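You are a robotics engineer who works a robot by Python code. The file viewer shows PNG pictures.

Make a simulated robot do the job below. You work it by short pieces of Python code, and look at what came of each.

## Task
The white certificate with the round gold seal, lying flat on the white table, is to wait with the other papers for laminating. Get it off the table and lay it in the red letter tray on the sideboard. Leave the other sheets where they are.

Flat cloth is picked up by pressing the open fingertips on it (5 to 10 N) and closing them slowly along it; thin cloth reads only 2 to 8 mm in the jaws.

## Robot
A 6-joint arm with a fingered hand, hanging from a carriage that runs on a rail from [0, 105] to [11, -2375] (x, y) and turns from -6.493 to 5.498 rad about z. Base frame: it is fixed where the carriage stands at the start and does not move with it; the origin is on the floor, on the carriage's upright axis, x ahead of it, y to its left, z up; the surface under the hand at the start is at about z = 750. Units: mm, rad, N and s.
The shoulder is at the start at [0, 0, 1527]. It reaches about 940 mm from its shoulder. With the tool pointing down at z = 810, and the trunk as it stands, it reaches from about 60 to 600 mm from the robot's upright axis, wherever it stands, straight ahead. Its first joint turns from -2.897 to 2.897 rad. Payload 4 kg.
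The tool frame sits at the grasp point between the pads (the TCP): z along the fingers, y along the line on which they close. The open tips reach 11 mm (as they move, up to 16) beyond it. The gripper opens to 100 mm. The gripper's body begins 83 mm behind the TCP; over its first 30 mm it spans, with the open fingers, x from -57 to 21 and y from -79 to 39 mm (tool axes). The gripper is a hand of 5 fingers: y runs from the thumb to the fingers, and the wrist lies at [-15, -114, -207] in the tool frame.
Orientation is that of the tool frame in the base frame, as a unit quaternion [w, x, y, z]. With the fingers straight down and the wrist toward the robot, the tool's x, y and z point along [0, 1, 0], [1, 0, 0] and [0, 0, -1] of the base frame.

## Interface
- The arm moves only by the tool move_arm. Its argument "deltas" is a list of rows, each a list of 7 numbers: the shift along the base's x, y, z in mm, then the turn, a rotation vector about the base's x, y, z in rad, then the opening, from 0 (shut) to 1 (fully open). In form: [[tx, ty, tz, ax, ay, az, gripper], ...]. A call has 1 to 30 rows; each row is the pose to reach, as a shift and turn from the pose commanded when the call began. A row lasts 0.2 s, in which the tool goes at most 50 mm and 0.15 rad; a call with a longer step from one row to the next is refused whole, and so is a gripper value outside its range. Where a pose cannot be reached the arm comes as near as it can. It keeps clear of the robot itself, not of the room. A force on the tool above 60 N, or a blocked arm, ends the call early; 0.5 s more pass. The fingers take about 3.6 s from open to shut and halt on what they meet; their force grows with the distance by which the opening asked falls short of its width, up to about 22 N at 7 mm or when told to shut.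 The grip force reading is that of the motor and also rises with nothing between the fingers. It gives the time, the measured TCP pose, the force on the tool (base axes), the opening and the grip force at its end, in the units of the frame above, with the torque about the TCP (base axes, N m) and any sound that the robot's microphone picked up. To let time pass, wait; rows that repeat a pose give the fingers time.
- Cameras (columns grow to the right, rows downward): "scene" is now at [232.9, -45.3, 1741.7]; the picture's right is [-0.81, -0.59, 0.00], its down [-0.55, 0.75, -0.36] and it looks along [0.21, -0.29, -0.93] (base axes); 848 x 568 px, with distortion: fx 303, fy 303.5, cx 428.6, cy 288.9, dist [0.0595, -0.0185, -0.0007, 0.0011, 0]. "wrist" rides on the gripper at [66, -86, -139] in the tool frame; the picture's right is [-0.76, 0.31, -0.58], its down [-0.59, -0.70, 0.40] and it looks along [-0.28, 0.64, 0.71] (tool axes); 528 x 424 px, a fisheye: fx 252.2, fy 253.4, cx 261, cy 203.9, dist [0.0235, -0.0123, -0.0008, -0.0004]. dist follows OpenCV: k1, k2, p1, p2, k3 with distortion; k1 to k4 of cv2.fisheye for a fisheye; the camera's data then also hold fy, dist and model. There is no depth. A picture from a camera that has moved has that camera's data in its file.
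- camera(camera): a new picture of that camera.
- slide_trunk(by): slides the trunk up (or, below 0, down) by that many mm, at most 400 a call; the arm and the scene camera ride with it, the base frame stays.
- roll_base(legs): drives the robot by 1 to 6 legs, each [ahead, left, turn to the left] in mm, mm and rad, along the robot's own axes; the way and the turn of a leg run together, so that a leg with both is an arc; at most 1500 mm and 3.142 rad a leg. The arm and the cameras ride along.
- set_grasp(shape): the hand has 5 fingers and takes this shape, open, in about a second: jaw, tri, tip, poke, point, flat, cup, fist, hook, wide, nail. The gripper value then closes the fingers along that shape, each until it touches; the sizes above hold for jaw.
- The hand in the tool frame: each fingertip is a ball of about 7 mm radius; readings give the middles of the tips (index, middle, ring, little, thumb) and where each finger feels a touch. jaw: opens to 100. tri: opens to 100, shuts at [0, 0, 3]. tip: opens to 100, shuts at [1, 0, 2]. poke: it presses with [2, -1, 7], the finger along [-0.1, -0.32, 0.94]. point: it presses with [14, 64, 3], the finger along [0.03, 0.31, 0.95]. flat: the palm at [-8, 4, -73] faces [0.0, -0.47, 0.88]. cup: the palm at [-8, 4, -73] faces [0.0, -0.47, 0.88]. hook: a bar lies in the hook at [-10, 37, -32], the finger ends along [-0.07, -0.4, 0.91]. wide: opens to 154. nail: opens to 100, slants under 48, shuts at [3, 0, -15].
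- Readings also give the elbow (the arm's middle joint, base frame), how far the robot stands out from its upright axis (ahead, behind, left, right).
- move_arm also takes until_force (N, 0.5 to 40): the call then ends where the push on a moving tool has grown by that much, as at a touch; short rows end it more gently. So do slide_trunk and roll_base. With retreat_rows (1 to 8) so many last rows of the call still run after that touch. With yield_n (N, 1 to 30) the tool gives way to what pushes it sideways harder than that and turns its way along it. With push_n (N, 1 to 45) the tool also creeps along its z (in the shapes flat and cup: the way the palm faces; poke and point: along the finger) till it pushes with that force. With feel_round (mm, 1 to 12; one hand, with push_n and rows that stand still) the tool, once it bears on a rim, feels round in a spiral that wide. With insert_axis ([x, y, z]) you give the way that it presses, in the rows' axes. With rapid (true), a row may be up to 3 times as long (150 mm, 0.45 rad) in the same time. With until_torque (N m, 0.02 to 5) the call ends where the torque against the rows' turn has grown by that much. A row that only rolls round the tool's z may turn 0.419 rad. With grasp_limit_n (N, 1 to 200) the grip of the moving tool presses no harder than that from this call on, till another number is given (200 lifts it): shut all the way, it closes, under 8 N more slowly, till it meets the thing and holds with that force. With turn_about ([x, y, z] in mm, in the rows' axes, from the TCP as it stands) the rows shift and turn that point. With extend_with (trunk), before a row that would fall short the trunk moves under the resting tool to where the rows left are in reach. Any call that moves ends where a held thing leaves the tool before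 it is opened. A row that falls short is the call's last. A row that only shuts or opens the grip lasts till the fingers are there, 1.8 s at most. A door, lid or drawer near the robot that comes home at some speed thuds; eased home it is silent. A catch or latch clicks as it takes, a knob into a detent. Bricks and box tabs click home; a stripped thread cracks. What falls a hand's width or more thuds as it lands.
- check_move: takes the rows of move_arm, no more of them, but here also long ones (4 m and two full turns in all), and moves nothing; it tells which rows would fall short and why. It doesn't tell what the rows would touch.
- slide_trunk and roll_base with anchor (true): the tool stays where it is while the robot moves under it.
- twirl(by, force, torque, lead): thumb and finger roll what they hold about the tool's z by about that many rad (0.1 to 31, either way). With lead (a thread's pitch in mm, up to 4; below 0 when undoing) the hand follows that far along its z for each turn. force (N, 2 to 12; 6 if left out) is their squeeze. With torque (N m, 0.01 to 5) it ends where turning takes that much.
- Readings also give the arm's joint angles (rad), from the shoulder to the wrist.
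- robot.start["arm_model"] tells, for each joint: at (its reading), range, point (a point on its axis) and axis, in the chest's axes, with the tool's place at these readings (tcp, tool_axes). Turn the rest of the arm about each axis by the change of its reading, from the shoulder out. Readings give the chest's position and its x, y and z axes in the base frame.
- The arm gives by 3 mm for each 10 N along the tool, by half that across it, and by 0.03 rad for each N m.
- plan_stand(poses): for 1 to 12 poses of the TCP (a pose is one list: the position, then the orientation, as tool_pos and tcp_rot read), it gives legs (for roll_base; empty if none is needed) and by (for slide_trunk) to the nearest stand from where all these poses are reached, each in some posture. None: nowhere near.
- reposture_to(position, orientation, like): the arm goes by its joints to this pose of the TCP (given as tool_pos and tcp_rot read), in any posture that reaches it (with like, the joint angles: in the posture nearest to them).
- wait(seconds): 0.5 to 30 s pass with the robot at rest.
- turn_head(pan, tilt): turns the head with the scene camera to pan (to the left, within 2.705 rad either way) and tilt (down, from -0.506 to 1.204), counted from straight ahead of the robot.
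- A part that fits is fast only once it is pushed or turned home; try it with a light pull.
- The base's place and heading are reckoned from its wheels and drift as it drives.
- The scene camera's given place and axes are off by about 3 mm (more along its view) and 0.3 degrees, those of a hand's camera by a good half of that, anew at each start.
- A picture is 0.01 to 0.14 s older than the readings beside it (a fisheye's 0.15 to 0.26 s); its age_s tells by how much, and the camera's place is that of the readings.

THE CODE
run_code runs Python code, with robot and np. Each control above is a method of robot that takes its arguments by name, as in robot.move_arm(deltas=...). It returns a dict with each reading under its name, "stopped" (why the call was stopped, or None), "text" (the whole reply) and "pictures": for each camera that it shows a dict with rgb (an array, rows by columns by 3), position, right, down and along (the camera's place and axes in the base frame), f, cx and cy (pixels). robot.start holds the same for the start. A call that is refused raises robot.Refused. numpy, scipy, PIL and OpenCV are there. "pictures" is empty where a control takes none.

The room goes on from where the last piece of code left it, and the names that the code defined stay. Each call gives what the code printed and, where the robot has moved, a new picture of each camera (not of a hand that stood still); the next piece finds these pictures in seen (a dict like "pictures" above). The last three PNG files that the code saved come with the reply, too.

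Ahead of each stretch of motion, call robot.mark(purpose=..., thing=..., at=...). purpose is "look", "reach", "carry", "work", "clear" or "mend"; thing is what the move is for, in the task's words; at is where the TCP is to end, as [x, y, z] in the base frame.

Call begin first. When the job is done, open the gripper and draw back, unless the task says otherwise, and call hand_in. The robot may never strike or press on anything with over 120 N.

Request:
begin()

```text
The code runs in /workdir/runs/start0.
clock: 0.0
tool_pos: [355.3, -253.0, 918.6]
tcp_rot: [0.0, 0.707, 0.708, 0.0]
ft_force: [0.2, 0.1, 0.0]
ft_torque: [-0.03, 0.02, 0.01]
width: 99.6
finger_force: 0.0
shape: jaw
fingertips: [[6.2, 54.6, -0.1], [-10.7, 56.7, 4.3], [-28.2, 56.2, 0.2], [-42.9, 52.9, -21.4], [0.2, -58.3, 3.1]]
joint angles: [1.026, 0.068, 0.0, 1.518, -1.045, -0.934, 0.024]
elbow: [32.7, -53.3, 1159.2]
trunk travel left (down, up): [-479.0, 121.0]
robot x, y, heading: [-1.0, -3.8, -0.004]
stands out: [425.0, 97.0, 97.0, 314.0]
chest position: [-0.5, 0.9, 1526.5]
chest axes: [[1.0, 0.0, 0.0], [0.0, 1.0, 0.0], [0.0, 0.0, 1.0]]
head pan, tilt: [-0.942, 1.201]
at 0 s; pictures: scene, wrist
```

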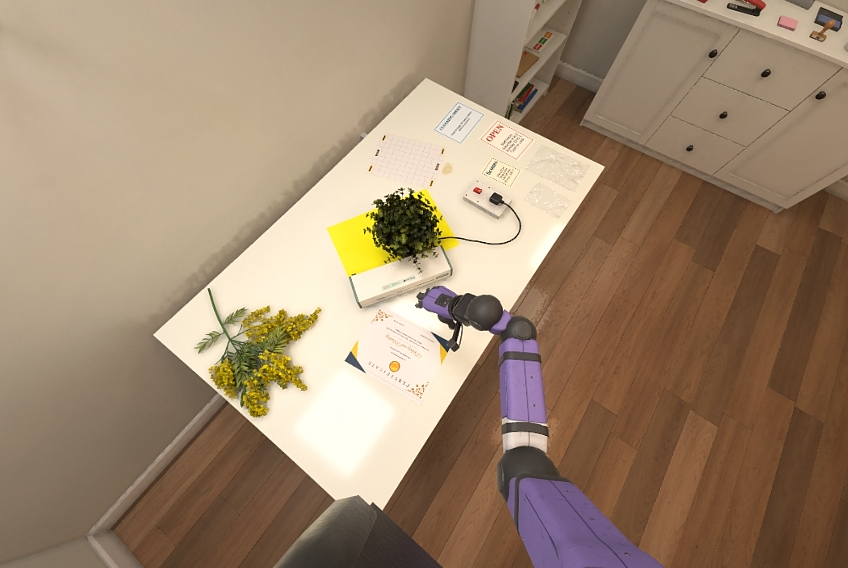

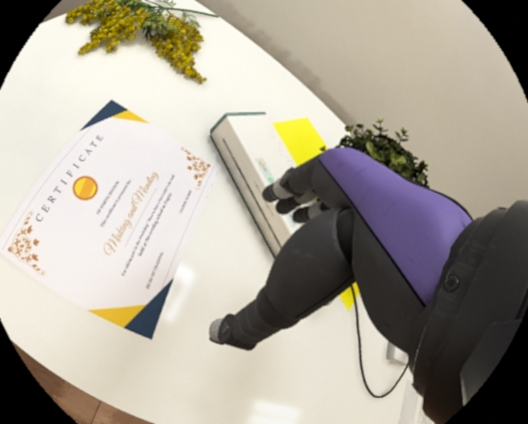

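```python
import cv2, json
from PIL import Image
S=robot.start
for k,v in S.items():
    if k not in('pictures','text'): print(k,v)
for c,p in S['pictures'].items():
    print(c,{k:v for k,v in p.items() if k!='rgb'})
im=Image.fromarray(S['pictures']['scene']['rgb'])
im.crop((300,240,560,480)).resize((1040,960),Image.LANCZOS).save('a.png')
Image.fromarray(S['pictures']['wrist']['rgb']).resize((1056,848),Image.LANCZOS).save('b.png')
print([m for m in dir(robot) if not m.startswith('_')])
```

```text
stopped None
clock 0.0
tool_pos [355.3, -253.0, 918.6]
tcp_rot [0.0, 0.707, 0.708, 0.0]
ft_force [0.2, 0.1, 0.0]
ft_torque [-0.03, 0.02, 0.01]
width 99.6
finger_force 0.0
shape jaw
fingertips [[6.2, 54.6, -0.1], [-10.7, 56.7, 4.3], [-28.2, 56.2, 0.2], [-42.9, 52.9, -21.4], [0.2, -58.3, 3.1]]
joint angles [1.026, 0.068, 0.0, 1.518, -1.045, -0.934, 0.024]
elbow [32.7, -53.3, 1159.2]
trunk travel left (down, up) [-479.0, 121.0]
robot x, y, heading [-1.0, -3.8, -0.004]
stands out [425.0, 97.0, 97.0, 314.0]
chest position [-0.5, 0.9, 1526.5]
chest axes [[1.0, 0.0, 0.0], [0.0, 1.0, 0.0], [0.0, 0.0, 1.0]]
head pan, tilt [-0.942, 1.201]
arm_model {'at': [1.0266, 0.06894, 0.0, 1.51861, -1.0458, -0.93358, 0.02391], 'range': [[-2.86234, 2.86234], [-1.15192, 2.16421], [0.0, 0.0], [0.03491, 2.56563], [-1.46608, 1.46608], [-2.00713, 2.00713], [-3.00197, 3.00197]], 'point': [[0.0, 0.0, 102.8], [0.0, 0.0, 0.0], [4.0, -6.6, -111.1], [32.6, -53.9, -367.7], [162.2, -268.0, -401.0], [240.3, -266.5, -400.3], [282.4, -266.5, -456.2]], 'axis': [[0.0, 0.0, -1.0], [-0.8555, -0.5178, 0.0], [0.0, 0.0, 0.0], [-0.8555, -0.5178, 0.0], [0.0087, -0.0143, -0.9999], [0.0191, -0.9997, 0.0145], [0.6018, 0.0, -0.7987]], 'slides': [False, False, False, False, False, False, False], 'tcp': [354.5, -251.5, -607.3],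 'tool_axes': [[-0.0001, 1.0, -0.0001], [1.0, 0.0001, -0.0001], [-0.0001, -0.0001, -1.0]]}
scene {'position': array([ 232.9,  -45.3, 1741.7]), 'right': array([-0.8095, -0.5871,  0.    ]), 'down': array([-0.5472,  0.7545, -0.3624]), 'along': array([ 0.2127, -0.2933, -0.932 ]), 'f': 303.0, 'cx': 428.6, 'cy': 288.9, 'fy': 303.5, 'dist': array([ 0.0595, -0.0185, -0.0007,  0.0011,  0.    ]), 'model': 'radial', 'age_s': 0.019}
wrist {'position': array([ 268.8, -184.5, 1059.2]), 'right': array([ 0.3056, -0.7564,  0.5783]), 'down': array([-0.7037, -0.5886, -0.3979]), 'along': array([ 0.6415, -0.2854, -0.7121]), 'f': 252.2, 'cx': 261.0, 'cy': 203.9, 'fy': 253.4, 'dist': array([ 0.0235, -0.0123, -0.0008, -0.0004]), 'model': 'fisheye', 'age_s': 0.216}
['Refused', 'start']
at 0 s; pictures: a.png, b.png
```

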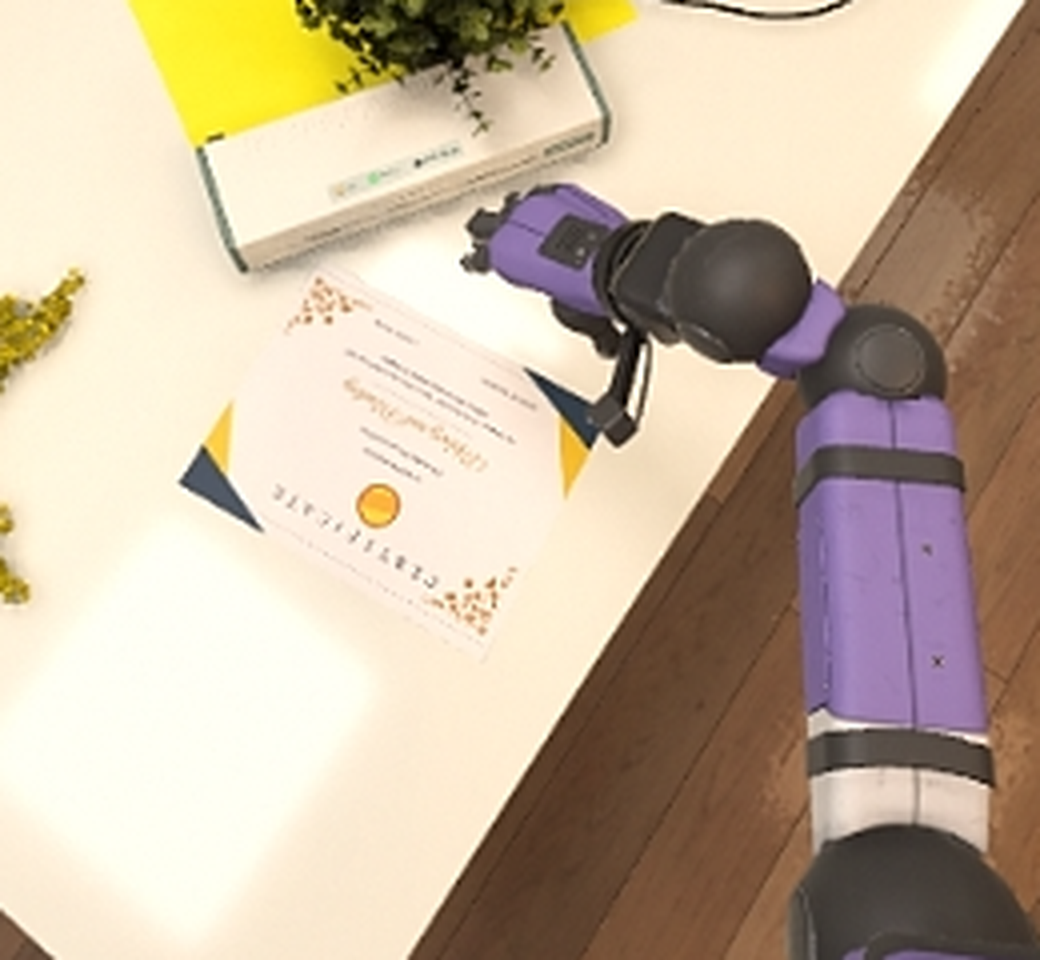

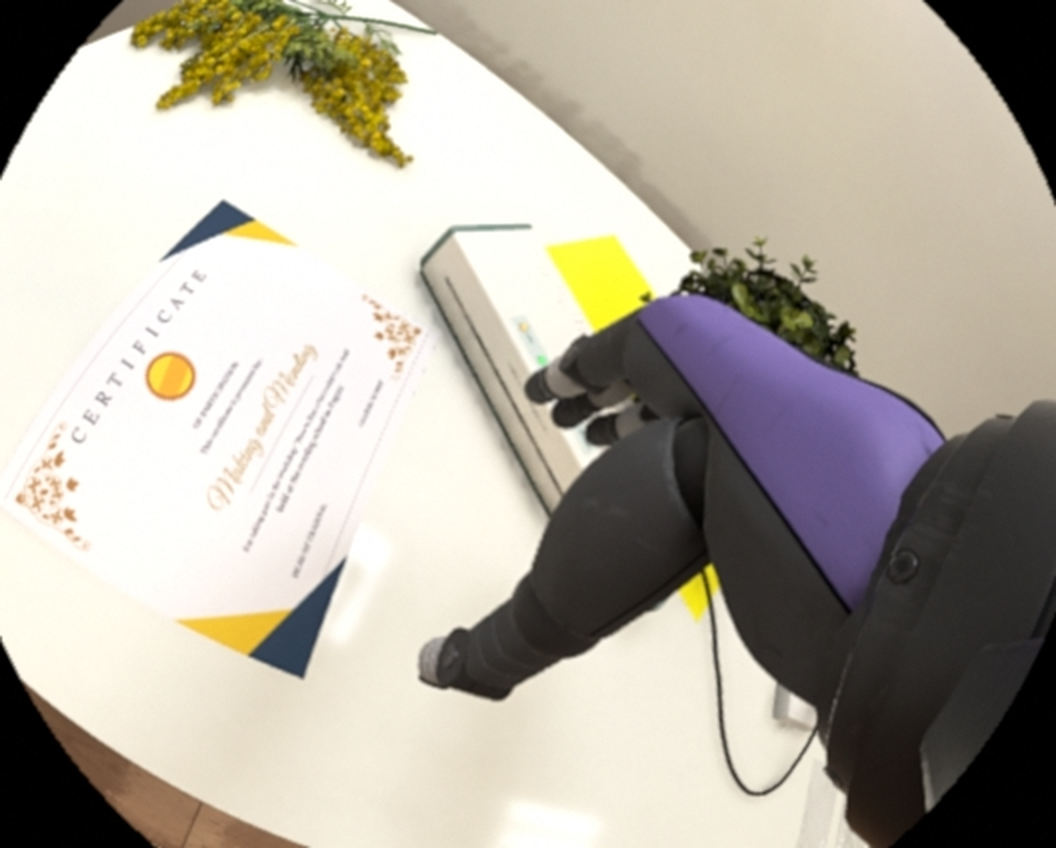

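```python
from scipy.spatial.transform import Rotation as Rot
def KD(p):
    return np.array([[p['f'],0,p['cx']],[0,p['fy'],p['cy']],[0,0,1.]]),np.array(p['dist'],float)
def Rc(p): return np.array([p['right'],p['down'],p['along']],float).T
def ray(p,uv):
    K,D=KD(p); a=np.array(uv,float).reshape(-1,1,2)
    if p['model']=='fisheye':
        xd=(a[:,0,0]-K[0,2])/K[0,0]; yd=(a[:,0,1]-K[1,2])/K[1,1]; td=np.hypot(xd,yd); t=td.copy()
        for _ in range(20):
            t=td/(1+D[0]*t**2+D[1]*t**4+D[2]*t**6+D[3]*t**8)
        d=np.c_[np.sin(t)*xd/td,np.sin(t)*yd/td,np.cos(t)]
    else:
        n=cv2.undistortPointsIter(a,K,D,None,None,(3,100,1e-9)).reshape(-1,2); d=np.c_[n,np.ones(len(n))]
    d=d@Rc(p).T; d/=np.linalg.norm(d,axis=1)[:,None]
    return d if np.ndim(uv)>1 else d[0]
def onz(p,uv,z):
    d=ray(p,uv); o=np.array(p['position'],float)
    return o+d*((z-o[2])/d[...,2:3])
def proj(p,X):
    K,D=KD(p); c=(np.array(X,float).reshape(-1,3)-p['position'])@Rc(p)
    if p['model']=='fisheye':
        r=np.hypot(c[:,0],c[:,1]); t=np.arctan2(r,c[:,2]); td=t*(1+D[0]*t**2+D[1]*t**4+D[2]*t**6+D[3]*t**8)
        return np.c_[K[0,0]*td*c[:,0]/r+K[0,2],K[1,1]*td*c[:,1]/r+K[1,2]]
    x=c[:,0]/c[:,2];y=c[:,1]/c[:,2];r2=x*x+y*y;k=1+D[0]*r2+D[1]*r2**2+D[4]*r2**3
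    u=np.c_[K[0,0]*(x*k+2*D[2]*x*y+D[3]*(r2+2*x*x))+K[0,2],K[1,1]*(y*k+D[2]*(r2+2*y*y)+2*D[3]*x*y)+K[1,2]]
    u[(c[:,2]<=0)|(r2>4)]=-1000
    return u
def tri(obs):
    A=np.zeros((3,3));b=np.zeros(3)
    for p,uv in obs:
        d=ray(p,uv);M=np.eye(3)-np.outer(d,d);A+=M;b+=M@p['position']
    X=np.linalg.solve(A,b)
    return X.round(1),[float(np.linalg.norm(np.cross(X-p['position'],ray(p,uv))).round(1)) for p,uv in obs]
def ortho(p,z,x0,x1,y0,y1,s=2,grid=50):
    # up = +x, left = +y
    xs=np.arange(x1,x0,-1/s); ys=np.arange(y1,y0,-1/s)
    Y,X=np.meshgrid(ys,xs); uv=proj(p,np.c_[X.ravel(),Y.ravel(),np.full(X.size,z)]).astype(np.float32).reshape(*X.shape,2)
    o=cv2.remap(p['rgb'],uv[...,0],uv[...,1],cv2.INTER_CUBIC)
    if grid:
        g=o.copy()
        for x in range(int(np.ceil(x0/grid))*grid,int(x1),grid):
            r=int((x1-x)*s);cv2.line(g,(0,r),(o.shape[1],r),(0,120,255),1);cv2.putText(o,str(x),(2,r-2),0,.4,(0,0,255),1)
        for y in range(int(np.ceil(y0/grid))*grid,int(y1),grid):
            c=int((y1-y)*s);cv2.line(g,(c,0),(c,o.shape[0]),(0,120,255),1);cv2.putText(o,str(y),(c+2,12),0,.4,(0,0,255),1)
        o=cv2.addWeighted(o,.7,g,.3,0)
    return o
def save(a,n): Image.fromarray(a).save(n)
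def crop(p,box,s,n): Image.fromarray(p['rgb']).crop(box).resize((int((box[2]-box[0])*s),int((box[3]-box[1])*s)),Image.LANCZOS).save(n)
s0=S['pictures']['scene'];w0=S['pictures']['wrist']
sc=lambda u,v:(300+u/4-.5,240+v/4-.5); wc=lambda u,v:(u/2-.5,v/2-.5)
for n,a,b in [('blue corner',(178,482),(223,199)),('seal',(378,506),(171,376)),('blue tip',(264,533),(160,262)),('blue2 tip',(523,367),(346,558)),('yel2 tip',(567,499),(176,621)),('yel tip',(233,401),(299,245)),('corner',(316,268),(432,328))]:
    print(n,tri([(s0,sc(*a)),(w0,wc(*b))]),onz(s0,sc(*a),750).round(),onz(w0,wc(*b),750).round())
print('near corners',onz(s0,sc(486,660),750),onz(w0,wc(304,679),750))
for uv in [(604,167),(427,78),(153,334),sc(412,958),sc(790,358),sc(1024,2)]: print(onz(s0,uv,750).round())
save(ortho(s0,750,150,700,-400,250,1.6),'a.png');save(ortho(w0,750,150,700,-400,250,1.6),'b.png')
```

```text
blue corner (array([535. ,   1.4, 743.1]), [3.2, 3.2]) [535.  -1. 750.] [526.  -1. 750.]
seal (array([393.4, -78.6, 738.4]), [2.8, 2.8]) [394. -80. 750.] [386. -81. 750.]
blue tip (array([453.2,  -9.1, 741.7]), [3.2, 3.2]) [454. -11. 750.] [446. -12. 750.]
blue2 tip (array([ 373.1, -248.4,  698.2]), [0.0, 0.0]) [ 366. -238.  750.] [ 358. -239.  750.]
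yel2 tip (array([ 271.6, -170.9,  767.7]), [3.0, 3.0]) [ 275. -172.  750.] [ 269. -171.  750.]
yel tip (array([544.2, -75.4, 743.4]), [0.8, 0.8]) [543. -76. 750.] [538. -77. 750.]
corner (array([ 563. , -205.6,  742.1]), [0.3, 0.3]) [ 560. -204.  750.] [ 556. -205.  750.]
near corners [257.08297081 -39.08265552 750.        ] [ 279.05211616 -250.34979525  750.        ]
[  196. -1199.   750.]
[ 1083. -1204.   750.]
[1086.  290.  750.]
[186. 144. 750.]
[ 191. -375.  750.]
[ 193. -789.  750.]
at 0 s; pictures: a.png, b.png
```

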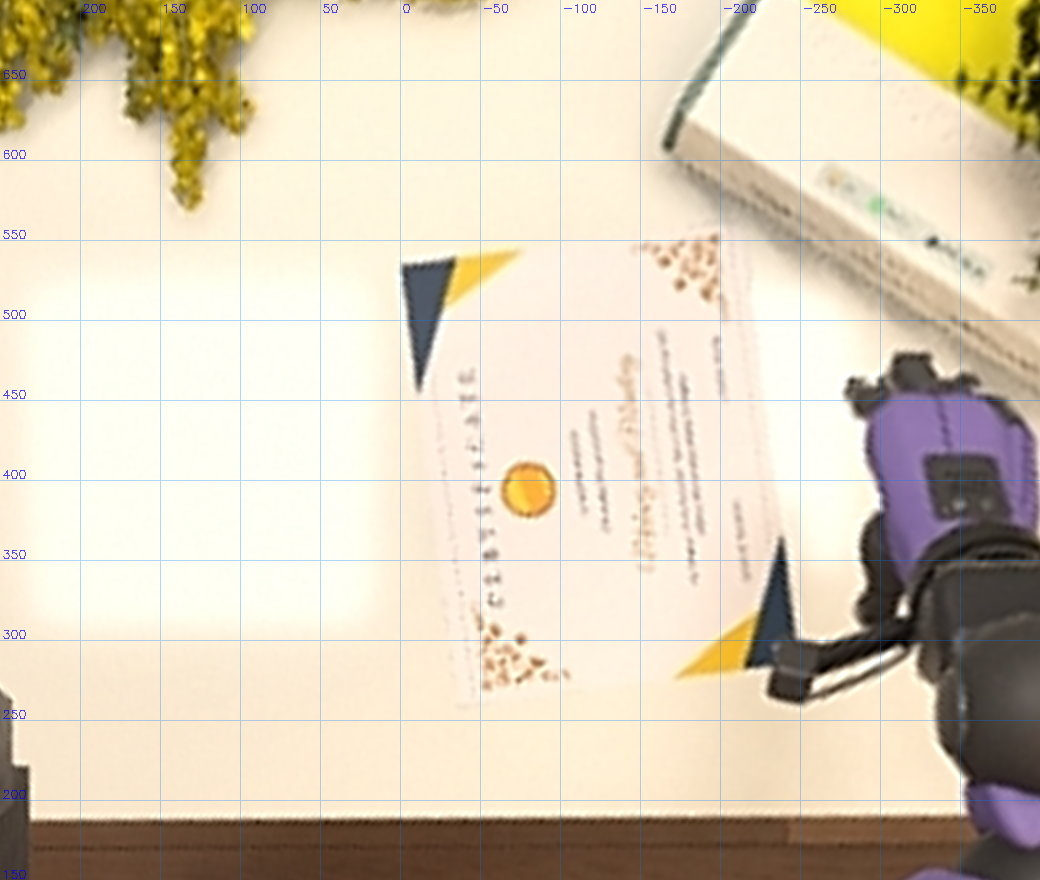

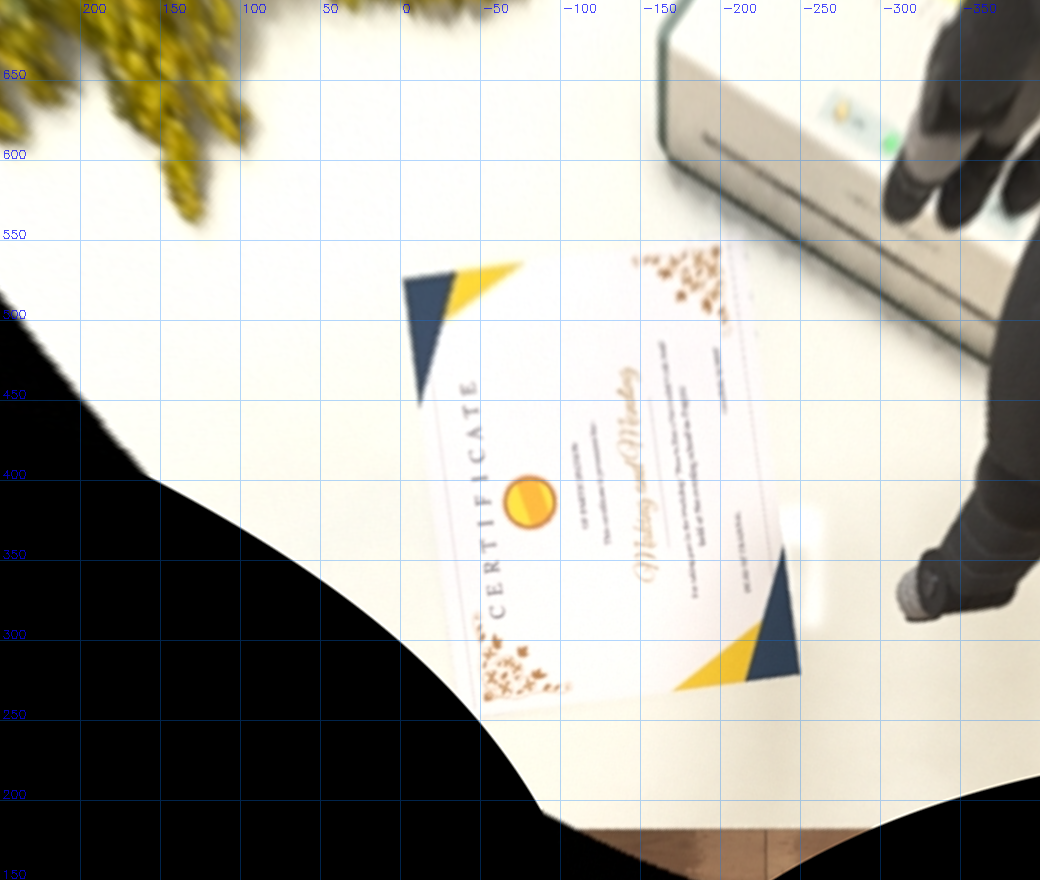

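```python
for uv in [(582,124),(778,211)]: print(onz(s0,uv,0).round())
robot.mark(purpose="look",thing="red letter tray on the sideboard",at=S['tool_pos'])
r=robot.turn_head(pan=-1.85,tilt=0.65)
print(r['text'])
s1=r['pictures']['scene'] if 'scene' in r['pictures'] else robot.camera(camera='scene')['pictures']['scene']
print({k:v for k,v in s1.items() if k!='rgb'})
```

```text
[  476. -2352.    -0.]
[ -888. -2362.     0.]
clock: 1.6
tool_pos: [355.3, -253.0, 918.6]
tcp_rot: [0.0, 0.707, 0.708, 0.0]
ft_force: [0.3, 0.6, 0.2]
ft_torque: [0.01, 0.01, 0.0]
width: 99.6
finger_force: 0.1
shape: jaw
fingertips: [[6.2, 54.6, -0.1], [-10.7, 56.7, 4.3], [-28.2, 56.2, 0.2], [-42.9, 52.9, -21.4], [0.2, -58.3, 3.1]]
joint angles: [1.026, 0.068, 0.0, 1.518, -1.045, -0.934, 0.024]
elbow: [32.7, -53.3, 1159.2]
trunk travel left (down, up): [-479.0, 121.0]
robot x, y, heading: [-1.0, -3.8, -0.004]
stands out: [425.0, 97.0, 97.0, 314.0]
chest position: [-0.5, 0.9, 1526.5]
chest axes: [[1.0, 0.0, 0.0], [0.0, 1.0, 0.0], [0.0, 0.0, 1.0]]
head pan, tilt: [-1.848, 0.649]
{'position': array([ 176.2,  -83.4, 1782. ]), 'right': array([-0.9616,  0.2745,  0.    ]), 'down': array([ 0.1661,  0.5817, -0.7963]), 'along': array([-0.2186, -0.7657, -0.6049]), 'f': 303.0, 'cx': 428.6, 'cy': 288.9, 'fy': 303.5, 'dist': array([ 0.0595, -0.0185, -0.0007,  0.0011,  0.    ]), 'model': 'radial', 'age_s': 0.026}
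at 2 s; pictures: scene, wrist
```

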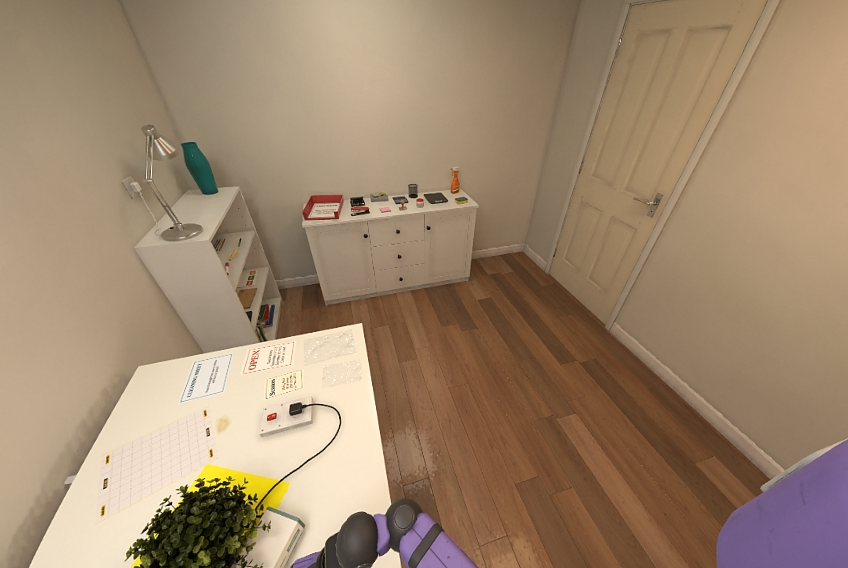

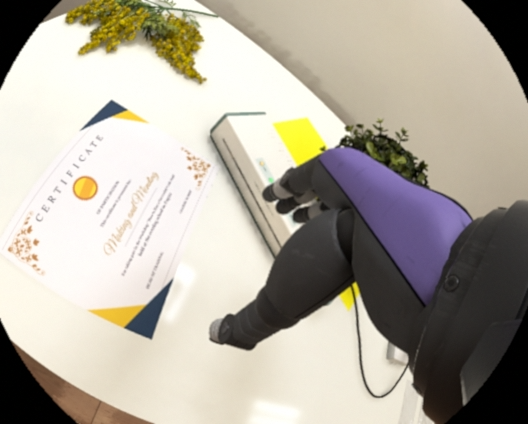

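```python
def avg(cam,n=6):
    ps=[robot.camera(camera=cam)['pictures'][cam] for _ in range(n)]
    p=dict(ps[-1]);p['rgb']=np.mean([q['rgb'].astype(float) for q in ps],0).round().astype(np.uint8);return p
s1=avg('scene',4)
crop(s1,(285,170,395,250),9,'a.png');crop(s1,(280,150,500,320),5,'b.png')
print(onz(s1,(325,305),0),onz(s1,(469,280),0))
for z in (750,800,850,900): print(z,onz(s1,(302,224),z).round(),onz(s1,(478,205),z).round())
```

```text
[  498.83437256 -2364.92900239     0.        ] [ -900.71016633 -2369.70836553     0.        ]
750 [  516. -2452.   750.] [ -946. -2437.   750.]
800 [  500. -2337.   800.] [ -891. -2323.   800.]
850 [  483. -2222.   850.] [ -837. -2209.   850.]
900 [  467. -2108.   900.] [ -782. -2095.   900.]
at 2 s; pictures: a.png, b.png
```

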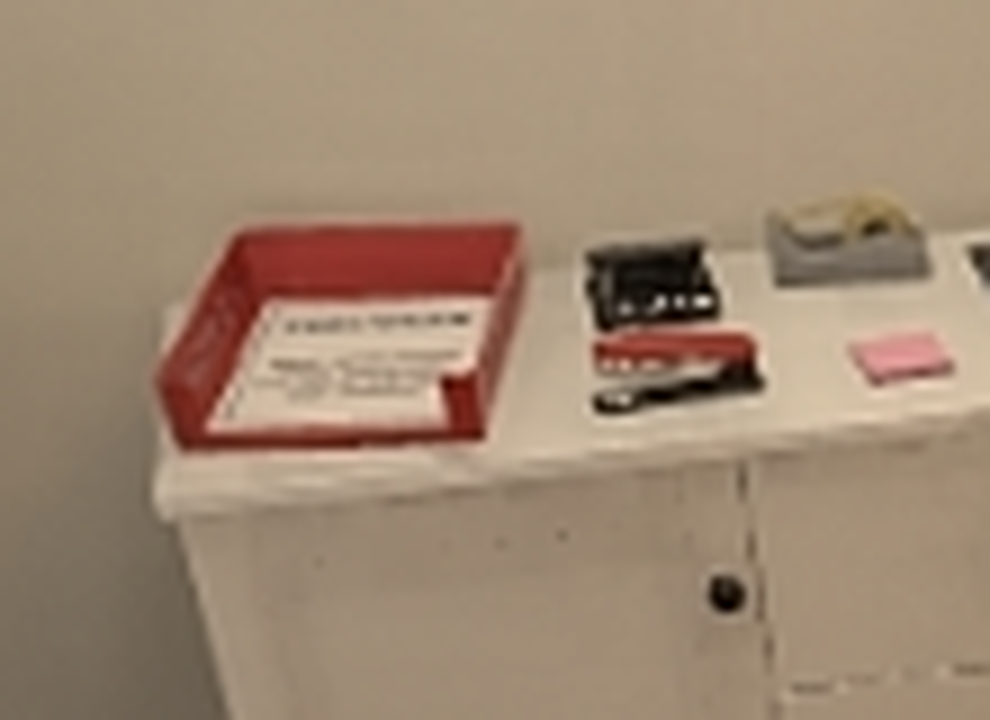

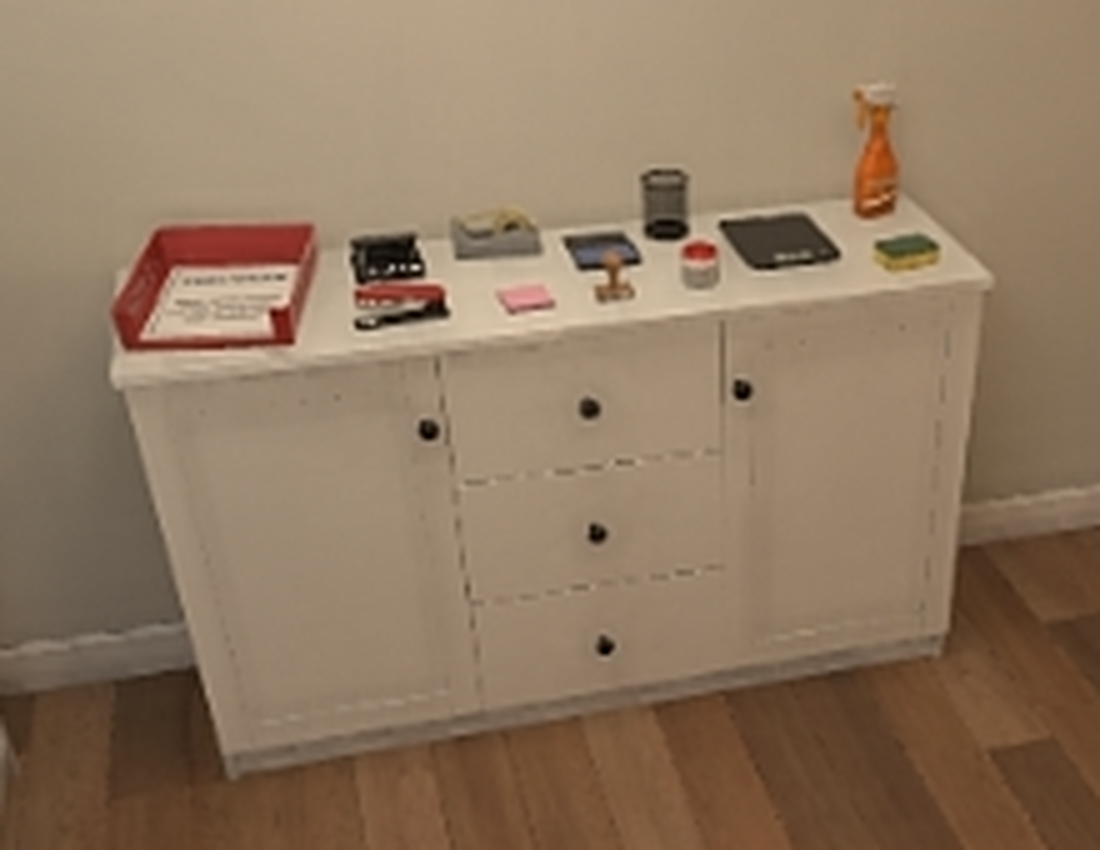

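```python
from scipy.optimize import least_squares
AM=S['arm_model'];q0=np.array(AM['at']);PT=np.array(AM['point']);AX=np.array(AM['axis']);RG=np.array(AM['range'])
TA=np.array(AM['tool_axes']).T
def fk(q):
    R=np.eye(3);t=np.zeros(3);pts=[]
    for i in range(7):
        pts.append(R@PT[i]+t)
        if i==2: continue
        Ri=Rot.from_rotvec(AX[i]/np.linalg.norm(AX[i])*(q[i]-q0[i])).as_matrix()
        t=R@(PT[i]-Ri@PT[i])+t;R=R@Ri
    return R@np.array(AM['tcp'])+t,R@TA,np.array(pts)
idx=[0,1,3,4,5,6]
def ik(P,R,chest,qi):
    def f(x):
        q=np.zeros(7);q[idx]=x;p,r,_=fk(q)
        return np.r_[p+chest-P,300*Rot.from_matrix(r@R.T).as_rotvec()]
    s=least_squares(f,np.clip(np.array(qi)[idx],RG[idx,0]+1e-3,RG[idx,1]-1e-3),bounds=(RG[idx,0],RG[idx,1]))
    q=np.zeros(7);q[idx]=s.x;return q,np.linalg.norm(s.fun)
Rdown=np.array([[0,1,0],[1,0,0],[0,0,-1.]]).T
def ori(pitch,yaw=0,roll=0):
    # pitch: degrees that the fingers point below level (90 = straight down), fingers above, thumb below
    return Rot.from_euler('z',yaw,degrees=True).as_matrix()@Rot.from_euler('y',pitch-90,degrees=True).as_matrix()@Rdown@Rot.from_euler('z',roll,degrees=True).as_matrix()
from scipy.spatial.transform import Slerp
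def sim(way,chest,q,n=8,show=True):
    for (a,Ra),(b,Rb) in zip(way[:-1],way[1:]):
        sl=Slerp([0,1],Rot.from_matrix([Ra,Rb]));mx=0;me=0
        for t in np.linspace(0,1,n+1)[1:]:
            qn,e=ik(np.array(a)*(1-t)+np.array(b)*t,sl(t).as_matrix(),chest,q);mx=max(mx,abs(qn-q).max());me=max(me,e);q=qn
        if show: print('  ',b,q.round(2),'err',round(me,1),'maxstep',round(mx,2),'elbow',(fk(q)[2][3]+chest).round(),'wr',(fk(q)[2][4]+chest).round())
    return q
for cz in (1526,1400,1300,1200):
  for yy in (-120,-40):
    print(cz,yy);ch=np.array([0,0,cz])
    q,e=ik(np.array([412,-120,762]),ori(90,7.8),ch,q0);print('  ',q.round(2),round(e,1))
    sim([([412,-120,762],ori(90,7.8)),([267,yy,762],ori(90)),([200,yy,810],ori(75)),([90,yy,790],ori(40)),([80,yy,750],ori(15)),([145,yy,750],ori(15)),([145,yy,950],ori(15))],ch,q)
```

```text
1526 -120
   [ 0.57  0.1   0.    0.95 -0.45 -0.48 -0.37] 0.0
   [267, -120, 762] [ 0.94 -0.25  0.    1.3  -0.61 -0.55 -0.49] err 0.0 maxstep 0.07 elbow [ -32.   45. 1157.] wr [  84. -116. 1001.]
   [200, -120, 810] [ 1.89 -0.32  0.    1.28 -1.38 -0.7  -0.79] err 0.0 maxstep 0.13 elbow [  25.   76. 1162.] wr [-33. -99. 989.]
   [90, -120, 790] [ 2.86  0.2   0.    0.03 -1.47 -1.27 -1.61] err 72.8 maxstep 0.48 elbow [-107.  -31. 1170.] wr [-129.  -37.  918.]
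   [80, -120, 750] [ 2.86  0.16  0.    0.03 -1.47 -1.26 -1.63] err 204.2 maxstep 0.01 elbow [ -92.  -26. 1165.] wr [-102.  -29.  913.]
   [145, -120, 750] [ 2.86  0.09  0.    0.03 -1.47 -1.24 -1.65] err 201.9 maxstep 0.01 elbow [ -67.  -19. 1159.] wr [-60. -17. 907.]
   [145, -120, 950] [ 2.86  0.03  0.    0.03 -1.47 -1.24 -1.64] err 202.1 maxstep 0.01 elbow [ -45.  -13. 1156.] wr [-24.  -7. 904.]
1526 -40
   [ 0.57  0.1   0.    0.95 -0.45 -0.48 -0.37] 0.0
   [267, -40, 762] [ 0.5  -0.37  0.    1.4  -0.32 -0.43 -0.27] err 0.0 maxstep 0.09 elbow [ -87.   47. 1166.] wr [  85.  -46. 1007.]
   [200, -40, 810] [ 2.24 -0.5   0.    1.33 -1.47 -0.92 -1.03] err 13.0 maxstep 0.67 elbow [  90.  114. 1182.] wr [ -9. -11. 987.]
   [90, -40, 790] [ 2.86  0.17  0.    0.03 -1.3  -1.4  -1.78] err 80.1 maxstep 0.63 elbow [ -97.  -28. 1167.] wr [-112.  -32.  915.]
   [80, -40, 750] [ 2.86  0.19  0.    0.03 -0.15 -1.89 -3.  ] err 172.4 maxstep 1.06 elbow [-102.  -29. 1168.] wr [-121.  -35.  917.]
   [145, -40, 750] [ 2.86  0.11  0.    0.03 -0.19 -1.81 -3.  ] err 172.2 maxstep 0.01 elbow [ -73.  -21. 1161.] wr [-71. -20. 908.]
   [145, -40, 950] [ 2.86  0.09  0.    0.03 -0.09 -2.01 -3.  ] err 165.5 maxstep 0.05 elbow [ -68.  -20. 1160.] wr [-63. -18. 907.]
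1400 -120
   [ 0.61 -0.03  0.    1.53 -0.69 -0.87 -0.07] 0.0
   [267, -120, 762] [ 1.03 -0.36  0.    1.82 -0.92 -0.86 -0.15] err 0.0 maxstep 0.08 elbow [ -50.   83. 1040.] wr [  75. -126.  974.]
   [200, -120, 810] [ 1.65 -0.47  0.    1.9  -1.47 -0.7  -0.23] err 33.1 maxstep 0.12 elbow [  11.  134. 1052.] wr [  -9. -107.  979.]
   [90, -120, 790] [ 1.86 -0.31  0.    1.3  -1.47 -0.34 -0.65] err 196.5 maxstep 0.09 elbow [  22.   75. 1035.] wr [ -31. -106.  867.]
   [80, -120, 750] [ 2.86  0.13  0.    0.03 -1.47 -1.26 -1.62] err 218.8 maxstep 1.05 elbow [ -84.  -24. 1037.] wr [-88. -25. 785.]
   [145, -120, 750] [ 2.86  0.05  0.    0.03 -1.47 -1.24 -1.64] err 194.5 maxstep 0.01 elbow [ -55.  -16. 1031.] wr [-40. -11. 779.]
   [145, -120, 950] [ 2.86 -0.03  0.    0.03 -1.47 -1.25 -1.64] err 287.3 maxstep 0.01 elbow [ -24.   -7. 1028.] wr [ 11.   3. 778.]
1400 -40
   [ 0.61 -0.03  0.    1.53 -0.69 -0.87 -0.07] 0.0
   [267, -40, 762] [ 0.57 -0.52  0.    1.92 -0.47 -0.78 -0.12] err 0.0 maxstep 0.06 elbow [-127.   81. 1059.] wr [ 76. -48. 980.]
   [200, -40, 810] [ 1.7  -0.66  0.    1.99 -1.47 -0.72 -0.34] err 31.3 maxstep 0.32 elbow [  25.  196. 1084.] wr [ -5. -35. 987.]
   [90, -40, 790] [ 1.74 -0.49  0.    1.47 -1.47 -0.33 -0.63] err 209.4 maxstep 0.08 elbow [  23.  139. 1054.] wr [ -8. -46. 885.]
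   [80, -40, 750] [ 0.16 -0.46  0.    0.57  0.57  1.81  0.59] err 236.3 maxstep 2.26 elbow [-130.   21. 1051.] wr [-141.   23.  799.]
   [145, -40, 750] [ 0.21 -0.29  0.    0.41  0.64  1.85  0.68] err 43.5 maxstep 0.02 elbow [ -70.   15. 1034.] wr [-78.  16. 782.]
   [145, -40, 950] [-0.11 -0.64  0.    1.16  1.47  1.52  1.43] err 55.3 maxstep 0.33 elbow [-191.  -20. 1080.] wr [-101.  -11.  845.]
1300 -120
   [ 0.68  0.03  0.    1.81 -1.17 -1.08  0.42] 0.0
   [267, -120, 762] [ 1.1  -0.29  0.    2.14 -1.47 -1.    0.44] err 3.8 maxstep 0.07 elbow [-32.  64. 934.] wr [  81. -160.  965.]
   [200, -120, 810] [ 1.47 -0.54  0.    2.28 -1.47 -0.73  0.12] err 61.9 maxstep 0.06 elbow [-16. 157. 962.] wr [  9. -94. 968.]
   [90, -120, 790] [ 1.75 -0.5   0.    1.86 -1.47 -0.24 -0.27] err 208.0 maxstep 0.08 elbow [ 26. 144. 957.] wr [-16. -88. 867.]
   [80, -120, 750] [ 1.59 -0.4   0.    1.33 -1.47  0.35 -0.57] err 249.8 maxstep 0.1 elbow [  2. 109. 943.] wr [ -1. -69. 765.]
   [145, -120, 750] [ 1.5  -0.38  0.    1.28 -1.47  0.39 -0.62] err 242.5 maxstep 0.01 elbow [ -8. 101. 941.] wr [  5. -72. 757.]
   [145, -120, 950] [ 1.64 -0.5   0.    2.03 -1.47  0.44  0.03] err 188.0 maxstep 0.1 elbow [ 10. 146. 957.] wr [  -7. -101.  908.]
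1300 -40
   [ 0.68  0.03  0.    1.81 -1.17 -1.08  0.42] 0.0
   [267, -40, 762] [ 0.74 -0.51  0.    2.24 -0.91 -1.03  0.21] err 0.0 maxstep 0.08 elbow [-111.  100.  958.] wr [ 76. -69. 961.]
   [200, -40, 810] [ 1.45 -0.72  0.    2.39 -1.47 -0.73  0.07] err 44.6 maxstep 0.18 elbow [-26. 215. 997.] wr [  4. -35. 983.]
   [90, -40, 790] [ 1.63 -0.67  0.    1.97 -1.47 -0.26 -0.31] err 214.4 maxstep 0.08 elbow [ 12. 200. 985.] wr [ -2. -30. 882.]
   [80, -40, 750] [ 0.07 -0.69  0.    1.02  0.92  1.65  0.95] err 230.7 maxstep 1.88 elbow [-206.   14.  989.] wr [-160.   11.  741.]
   [145, -40, 750] [-0.08 -0.67  0.    1.16  0.66  1.44  0.62] err 1.1 maxstep 0.13 elbow [-201.  -17.  986.] wr [-117.  -10.  748.]
   [145, -40, 950] [-0.24 -1.15  0.    2.07  0.44  1.01  0.29] err 3.6 maxstep 0.16 elbow [-314.  -78. 1115.] wr [-145.  -36.  933.]
1200 -120
   [ 0.66  0.1   0.    2.02 -1.47 -1.13  0.81] 40.6
   [267, -120, 762] [ 0.99 -0.34  0.    2.41 -1.47 -1.07  0.64] err 58.3 maxstep 0.06 elbow [-49.  74. 838.] wr [  82. -124.  924.]
   [200, -120, 810] [ 1.33 -0.56  0.    2.57 -1.47 -0.78  0.4 ] err 93.9 maxstep 0.05 elbow [-39. 160. 865.] wr [ 18. -75. 937.]
   [90, -120, 790] [ 1.7  -0.58  0.    2.23 -1.47 -0.18  0.04] err 214.6 maxstep 0.09 elbow [ 22. 171. 869.] wr [-10. -79. 851.]
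   [80, -120, 750] [ 1.63 -0.48  0.    1.7  -1.47  0.42 -0.28] err 237.5 maxstep 0.09 elbow [  8. 140. 854.] wr [ -5. -81. 731.]
   [145, -120, 750] [ 1.55 -0.47  0.    1.67 -1.47  0.42 -0.32] err 230.0 maxstep 0.01 elbow [ -3. 136. 852.] wr [  2. -83. 726.]
   [145, -120, 950] [ 1.8  -0.41  0.    2.38 -1.47  0.5   0.52] err 174.5 maxstep 0.15 elbow [ 26. 110. 844.] wr [ -31. -128.  906.]
1200 -40
   [ 0.66  0.1   0.    2.02 -1.47 -1.13  0.81] 40.6
   [267, -40, 762] [ 0.76 -0.42  0.    2.52 -1.47 -1.15  0.83] err 42.8 maxstep 0.08 elbow [-84.  80. 845.] wr [ 85. -82. 941.]
   [200, -40, 810] [ 1.32 -0.7   0.    2.57 -1.47 -0.72  0.31] err 75.5 maxstep 0.09 elbow [-53. 205. 893.] wr [ 10. -37. 929.]
   [90, -40, 790] [ 1.56 -0.77  0.    2.36 -1.47 -0.25 -0.02] err 217.2 maxstep 0.1 elbow [ -1. 232. 908.] wr [  0. -18. 874.]
   [80, -40, 750] [-0.12 -1.04  0.    1.63  0.5   1.34  0.44] err 233.0 maxstep 1.85 elbow [-298.  -35.  979.] wr [-192.  -22.  750.]
   [145, -40, 750] [-0.2  -0.95  0.    1.69  0.5   1.18  0.39] err 0.0 maxstep 0.02 elbow [-275.  -55.  954.] wr [-137.  -27.  744.]
   [145, -40, 950] [-0.26 -1.15  0.    2.28  0.42  0.9   0.22] err 56.3 maxstep 0.1 elbow [-313.  -84. 1015.] wr [-110.  -29.  874.]
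at 2 s; pictures: none, as the robot has not moved
```

```python
p,R_,_=fk(np.array([0,-.4,0,1.5,0,-.5,0]));print(p,R_.round(3))
for cz in (1416,1300,1260,1220):
    ch=np.array([0,0,cz]);print(cz)
    for P,pt in [((267,15,762),90),((240,15,800),80),((80,15,890),15),((80,15,750),15),((145,15,750),15),((145,15,750),5),((145,15,850),15),((300,15,900),15)]:
        q,e=ik(np.array(P)+[0,p[1]-15,0],ori(pt),ch,[0,-.6,0,1.5,0,(60-pt)/40,0]);print('  ',P,pt,q.round(2),round(e,1))
def quat2R(q): return Rot.from_quat([q[1],q[2],q[3],q[0]]).as_matrix()
def R2quat(R):
    x,y,z,w=Rot.from_matrix(R).as_quat();return [float(w),float(x),float(y),float(z)]
cur={'P':np.array(S['tool_pos'],float),'R':Rdown.copy(),'g':1.0}
def row(P,R,g): return [*map(float,np.array(P)-cur['P']),*map(float,Rot.from_matrix(R@cur['R'].T).as_rotvec()),float(g)]
print(robot.check_move(deltas=[row([412,-120,762],ori(90,7.8),1),row([267,15,762],ori(90),1),row([200,15,850],ori(65),1),row([130,15,930],ori(40),1),row([80,15,1000],ori(15),1)]))
w0a=avg('wrist',6)
o=ortho(w0a,748,160,600,-290,40,2.4,grid=0).astype(float)
d=(o[...,2]-o[...,1]);save(np.clip((cv2.GaussianBlur(d,(0,0),1.5)+12)*14,0,255).astype(np.uint8),'a.png')
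```

```text
[ 269.76456814   15.00336824 -750.54405866] [[-0.     0.999 -0.046]
 [ 1.     0.    -0.   ]
 [-0.    -0.046 -0.999]]
1416
   (267, 15, 762) 90 [-0.   -0.54  0.    1.89  0.   -0.7   0.  ] 0.0
   (240, 15, 800) 80 [-0.   -0.71  0.    2.    0.   -0.47  0.  ] 0.0
   (80, 15, 890) 15 [ 0.   -0.86  0.    1.3  -0.    1.51  0.  ] 0.0
   (80, 15, 750) 15 [-0.   -0.31  0.    0.21  0.    2.   -0.  ] 28.5
   (145, 15, 750) 15 [-0.   -0.22  0.    0.21  0.    1.92 -0.  ] 19.8
   (145, 15, 750) 5 [-0.   -0.22  0.    0.24  0.    2.01 -0.  ] 50.8
   (145, 15, 850) 15 [ 0.   -0.67  0.    1.15 -0.    1.48  0.  ] 0.0
   (300, 15, 900) 15 [ 0.   -0.54  0.    1.43 -0.    1.07 -0.  ] 0.0
1300
   (267, 15, 762) 90 [-0.   -0.6   0.    2.27  0.   -1.03 -0.  ] 0.0
   (240, 15, 800) 80 [-0.   -0.79  0.    2.39  0.   -0.78 -0.  ] 0.0
   (80, 15, 890) 15 [ 0.   -1.15  0.    1.82 -0.    1.29  0.  ] 0.0
   (80, 15, 750) 15 [ 0.   -0.79  0.    1.17 -0.    1.57  0.  ] 0.0
   (145, 15, 750) 15 [ 0.   -0.72  0.    1.24 -0.    1.43  0.  ] 0.0
   (145, 15, 750) 5 [ 0.   -0.58  0.    1.   -0.    1.71  0.  ] 0.0
   (145, 15, 850) 15 [ 0.   -0.96  0.    1.72 -0.    1.2   0.  ] 0.0
   (300, 15, 900) 15 [ 0.   -0.73  0.    1.93 -0.    0.76 -0.  ] 0.0
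1260
   (267, 15, 762) 90 [-0.   -0.59  0.    2.39  0.   -1.16 -0.  ] 0.0
   (240, 15, 800) 80 [ 0.08 -0.79  0.    2.51 -0.1  -0.9   0.02] 0.0
   (80, 15, 890) 15 [-0.   -1.15  0.    1.88  0.    1.28  0.  ] 25.8
   (80, 15, 750) 15 [ 0.   -0.9   0.    1.39 -0.    1.47  0.  ] 0.0
   (145, 15, 750) 15 [ 0.   -0.82  0.    1.45 -0.    1.33  0.  ] 0.0
   (145, 15, 750) 5 [ 0.   -0.7   0.    1.26 -0.    1.58  0.  ] 0.0
   (145, 15, 850) 15 [ 0.   -1.04  0.    1.88 -0.    1.12  0.  ] 0.0
   (300, 15, 900) 15 [ 0.   -0.78  0.    2.07 -0.    0.66 -0.  ] 0.0
1220
   (267, 15, 762) 90 [ 0.   -0.56  0.    2.5  -0.   -1.29  0.  ] 0.0
   (240, 15, 800) 80 [-0.01 -0.78  0.    2.57  0.01 -0.95  0.  ] 19.8
   (80, 15, 890) 15 [-0.   -1.15  0.    1.94  0.    1.26  0.01] 51.4
   (80, 15, 750) 15 [ 0.   -1.01  0.    1.57 -0.    1.39  0.  ] 0.0
   (145, 15, 750) 15 [ 0.   -0.92  0.    1.64 -0.    1.24  0.  ] 0.0
   (145, 15, 750) 5 [ 0.   -0.81  0.    1.47 -0.    1.47  0.  ] 0.0
   (145, 15, 850) 15 [ 0.   -1.12  0.    2.03 -0.    1.05  0.  ] 0.0
   (300, 15, 900) 15 [ 0.   -0.82  0.    2.21 -0.    0.56 -0.  ] 0.0
{'stopped': None, 'text': 'every row is in reach\nfingertips at the last pose, as now bent (base frame): [[93.0, 22.0, 1054.0], [98.0, 5.0, 1055.0], [94.0, -12.0, 1056.0], [73.0, -27.0, 1057.0], [67.0, 16.0, 944.0]]', 'every row is in reach': '', 'fingertips at the last pose, as now bent (base frame)': [[93.0, 22.0, 1054.0], [98.0, 5.0, 1055.0], [94.0, -12.0, 1056.0], [73.0, -27.0, 1057.0], [67.0, 16.0, 944.0]], 'pictures': {}}
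at 2 s; pictures: scene, wrist, a.png
```

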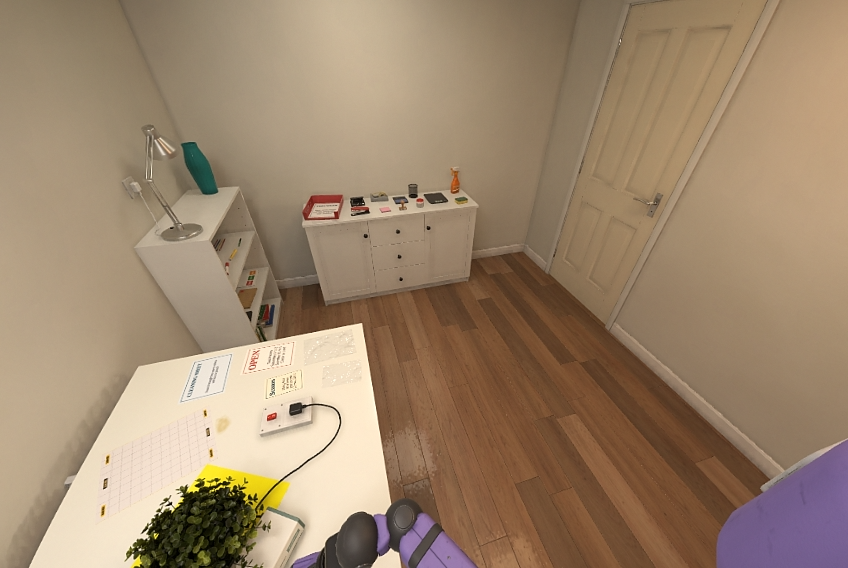

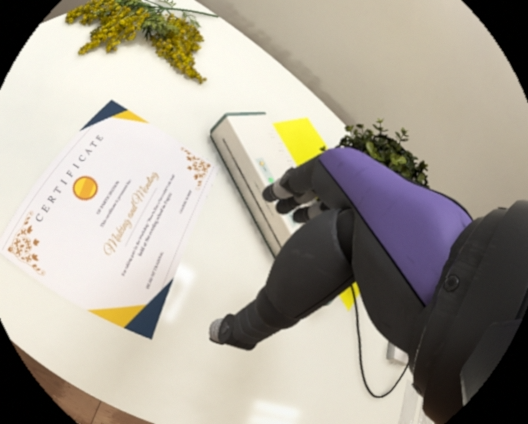

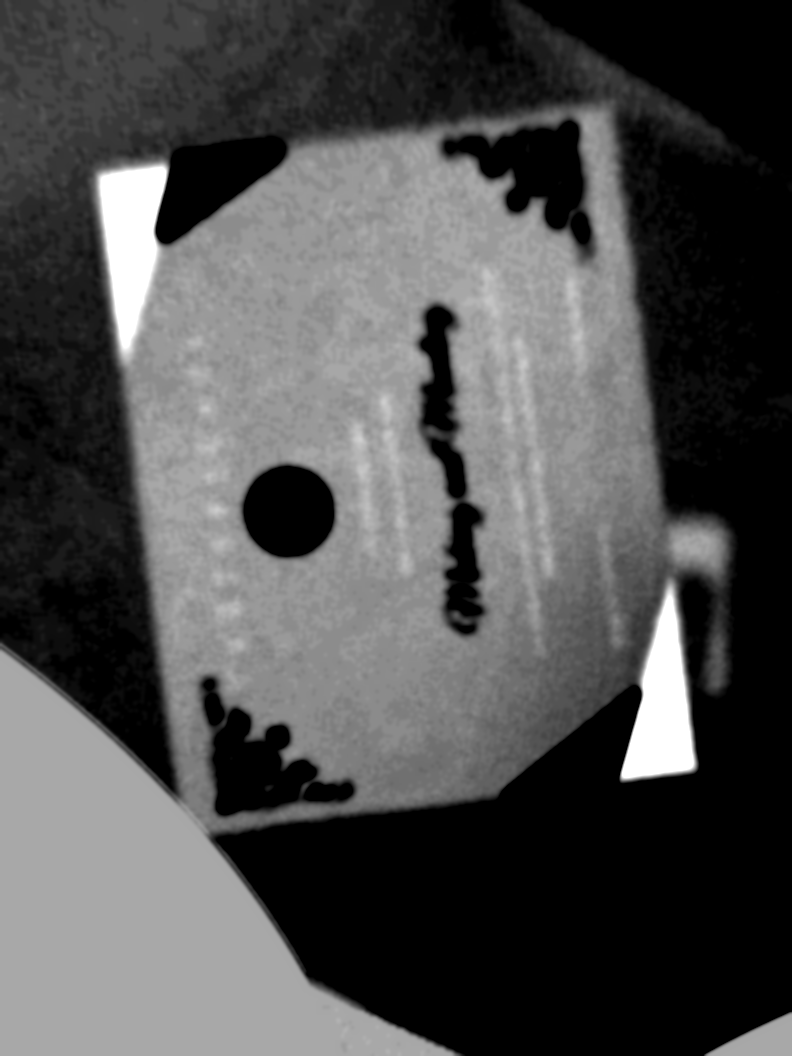

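```python
from scipy.interpolate import PchipInterpolator
def brief(r):
    print({k:r.get(k) for k in('stopped','clock','tool_pos','ft_force','ft_torque','width','finger_force','joint angles','chest position')})
    for l in r['text'].split('\n'):
        if l.split(':')[0] not in('clock','tool_pos','ft_force','ft_torque','width','finger_force','joint angles','chest position','shape','elbow','trunk travel left (down, up)','stands out','chest axes','head pan, tilt','robot x, y, heading'): print('   ',l)
def sync(r): cur['P']=np.array(r['tool_pos'],float);cur['R']=quat2R(r['tcp_rot'])
def plan(way,step=35,astep=.11,ease=True):
    # smooth path through way points [(P,R,g)], from the present pose
    W=[(cur['P'],cur['R'],cur['g'])]+list(way)
    V=np.array([np.r_[np.array(P,float)-cur['P'],Rot.from_matrix(R@cur['R'].T).as_rotvec(),g] for P,R,g in W])
    d=[max(np.linalg.norm(b[:3]-a[:3])/step,np.linalg.norm(b[3:6]-a[3:6])/astep,1e-3) for a,b in zip(V[:-1],V[1:])]
    T=np.r_[0,np.cumsum(d)];f=PchipInterpolator(T,V)
    n=int(min(30,max(1,np.ceil(T[-1]*(1.25 if ease else 1)))));u=np.linspace(0,1,n+1)[1:]
    if ease: u=.5*u+.5*(3*u*u-2*u**3)
    rows=f(u*T[-1]);rows[:,6]=rows[:,6].clip(0,1);return rows.tolist()
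def go(way,step=35,astep=.11,ease=True,**kw):
    r=robot.move_arm(deltas=plan(way,step,astep,ease),**kw)
    cur['g']=way[-1][2]
    if r['stopped'] or 'push_n' in kw: sync(r)
    else: cur['P']=np.array(way[-1][0],float);cur['R']=way[-1][1]
    brief(r);return r
robot.mark(purpose="reach",thing="white certificate with the gold seal",at=[413,-120,775])
robot.turn_head(pan=-1.3,tilt=1.2)
r=robot.slide_trunk(by=-105);sync(r);brief(r)
r=go([([405,-135,797],ori(90,6.5),1),([413,-120,775],ori(90,7.5),1)])
```

```text
{'stopped': None, 'clock': 4.8, 'tool_pos': [353.9, -252.1, 815.4], 'ft_force': [-0.6, 0.5, 0.0], 'ft_torque': [0.01, 0.04, -0.01], 'width': 99.6, 'finger_force': 0.1, 'joint angles': [1.028, 0.07, 0.0, 1.52, -1.049, -0.935, 0.028], 'chest position': [0.2, -0.9, 1421.1]}
    tcp_rot: [0.0, 0.707, 0.708, 0.0]
    fingertips: [[6.2, 54.6, -0.1], [-10.7, 56.7, 4.3], [-28.2, 56.2, 0.2], [-42.9, 52.9, -21.4], [0.2, -58.3, 3.1]]
{'stopped': None, 'clock': 6.4, 'tool_pos': [413.9, -119.2, 774.8], 'ft_force': [0.3, 0.5, -0.2], 'ft_torque': [-0.01, -0.01, -0.02], 'width': 99.6, 'finger_force': 0.1, 'joint angles': [0.599, -0.026, 0.0, 1.499, -0.653, -0.855, -0.099], 'chest position': [0.1, -0.9, 1421.1]}
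    tcp_rot: [-0.002, 0.659, 0.752, -0.002]
    fingertips: [[6.2, 54.6, -0.1], [-10.7, 56.7, 4.3], [-28.2, 56.2, 0.2], [-42.9, 52.9, -21.4], [0.2, -58.3, 3.1]]
    joints allow a turn about the tool's z of: [1.745, -1.396]
at 6 s; pictures: scene, wrist
```

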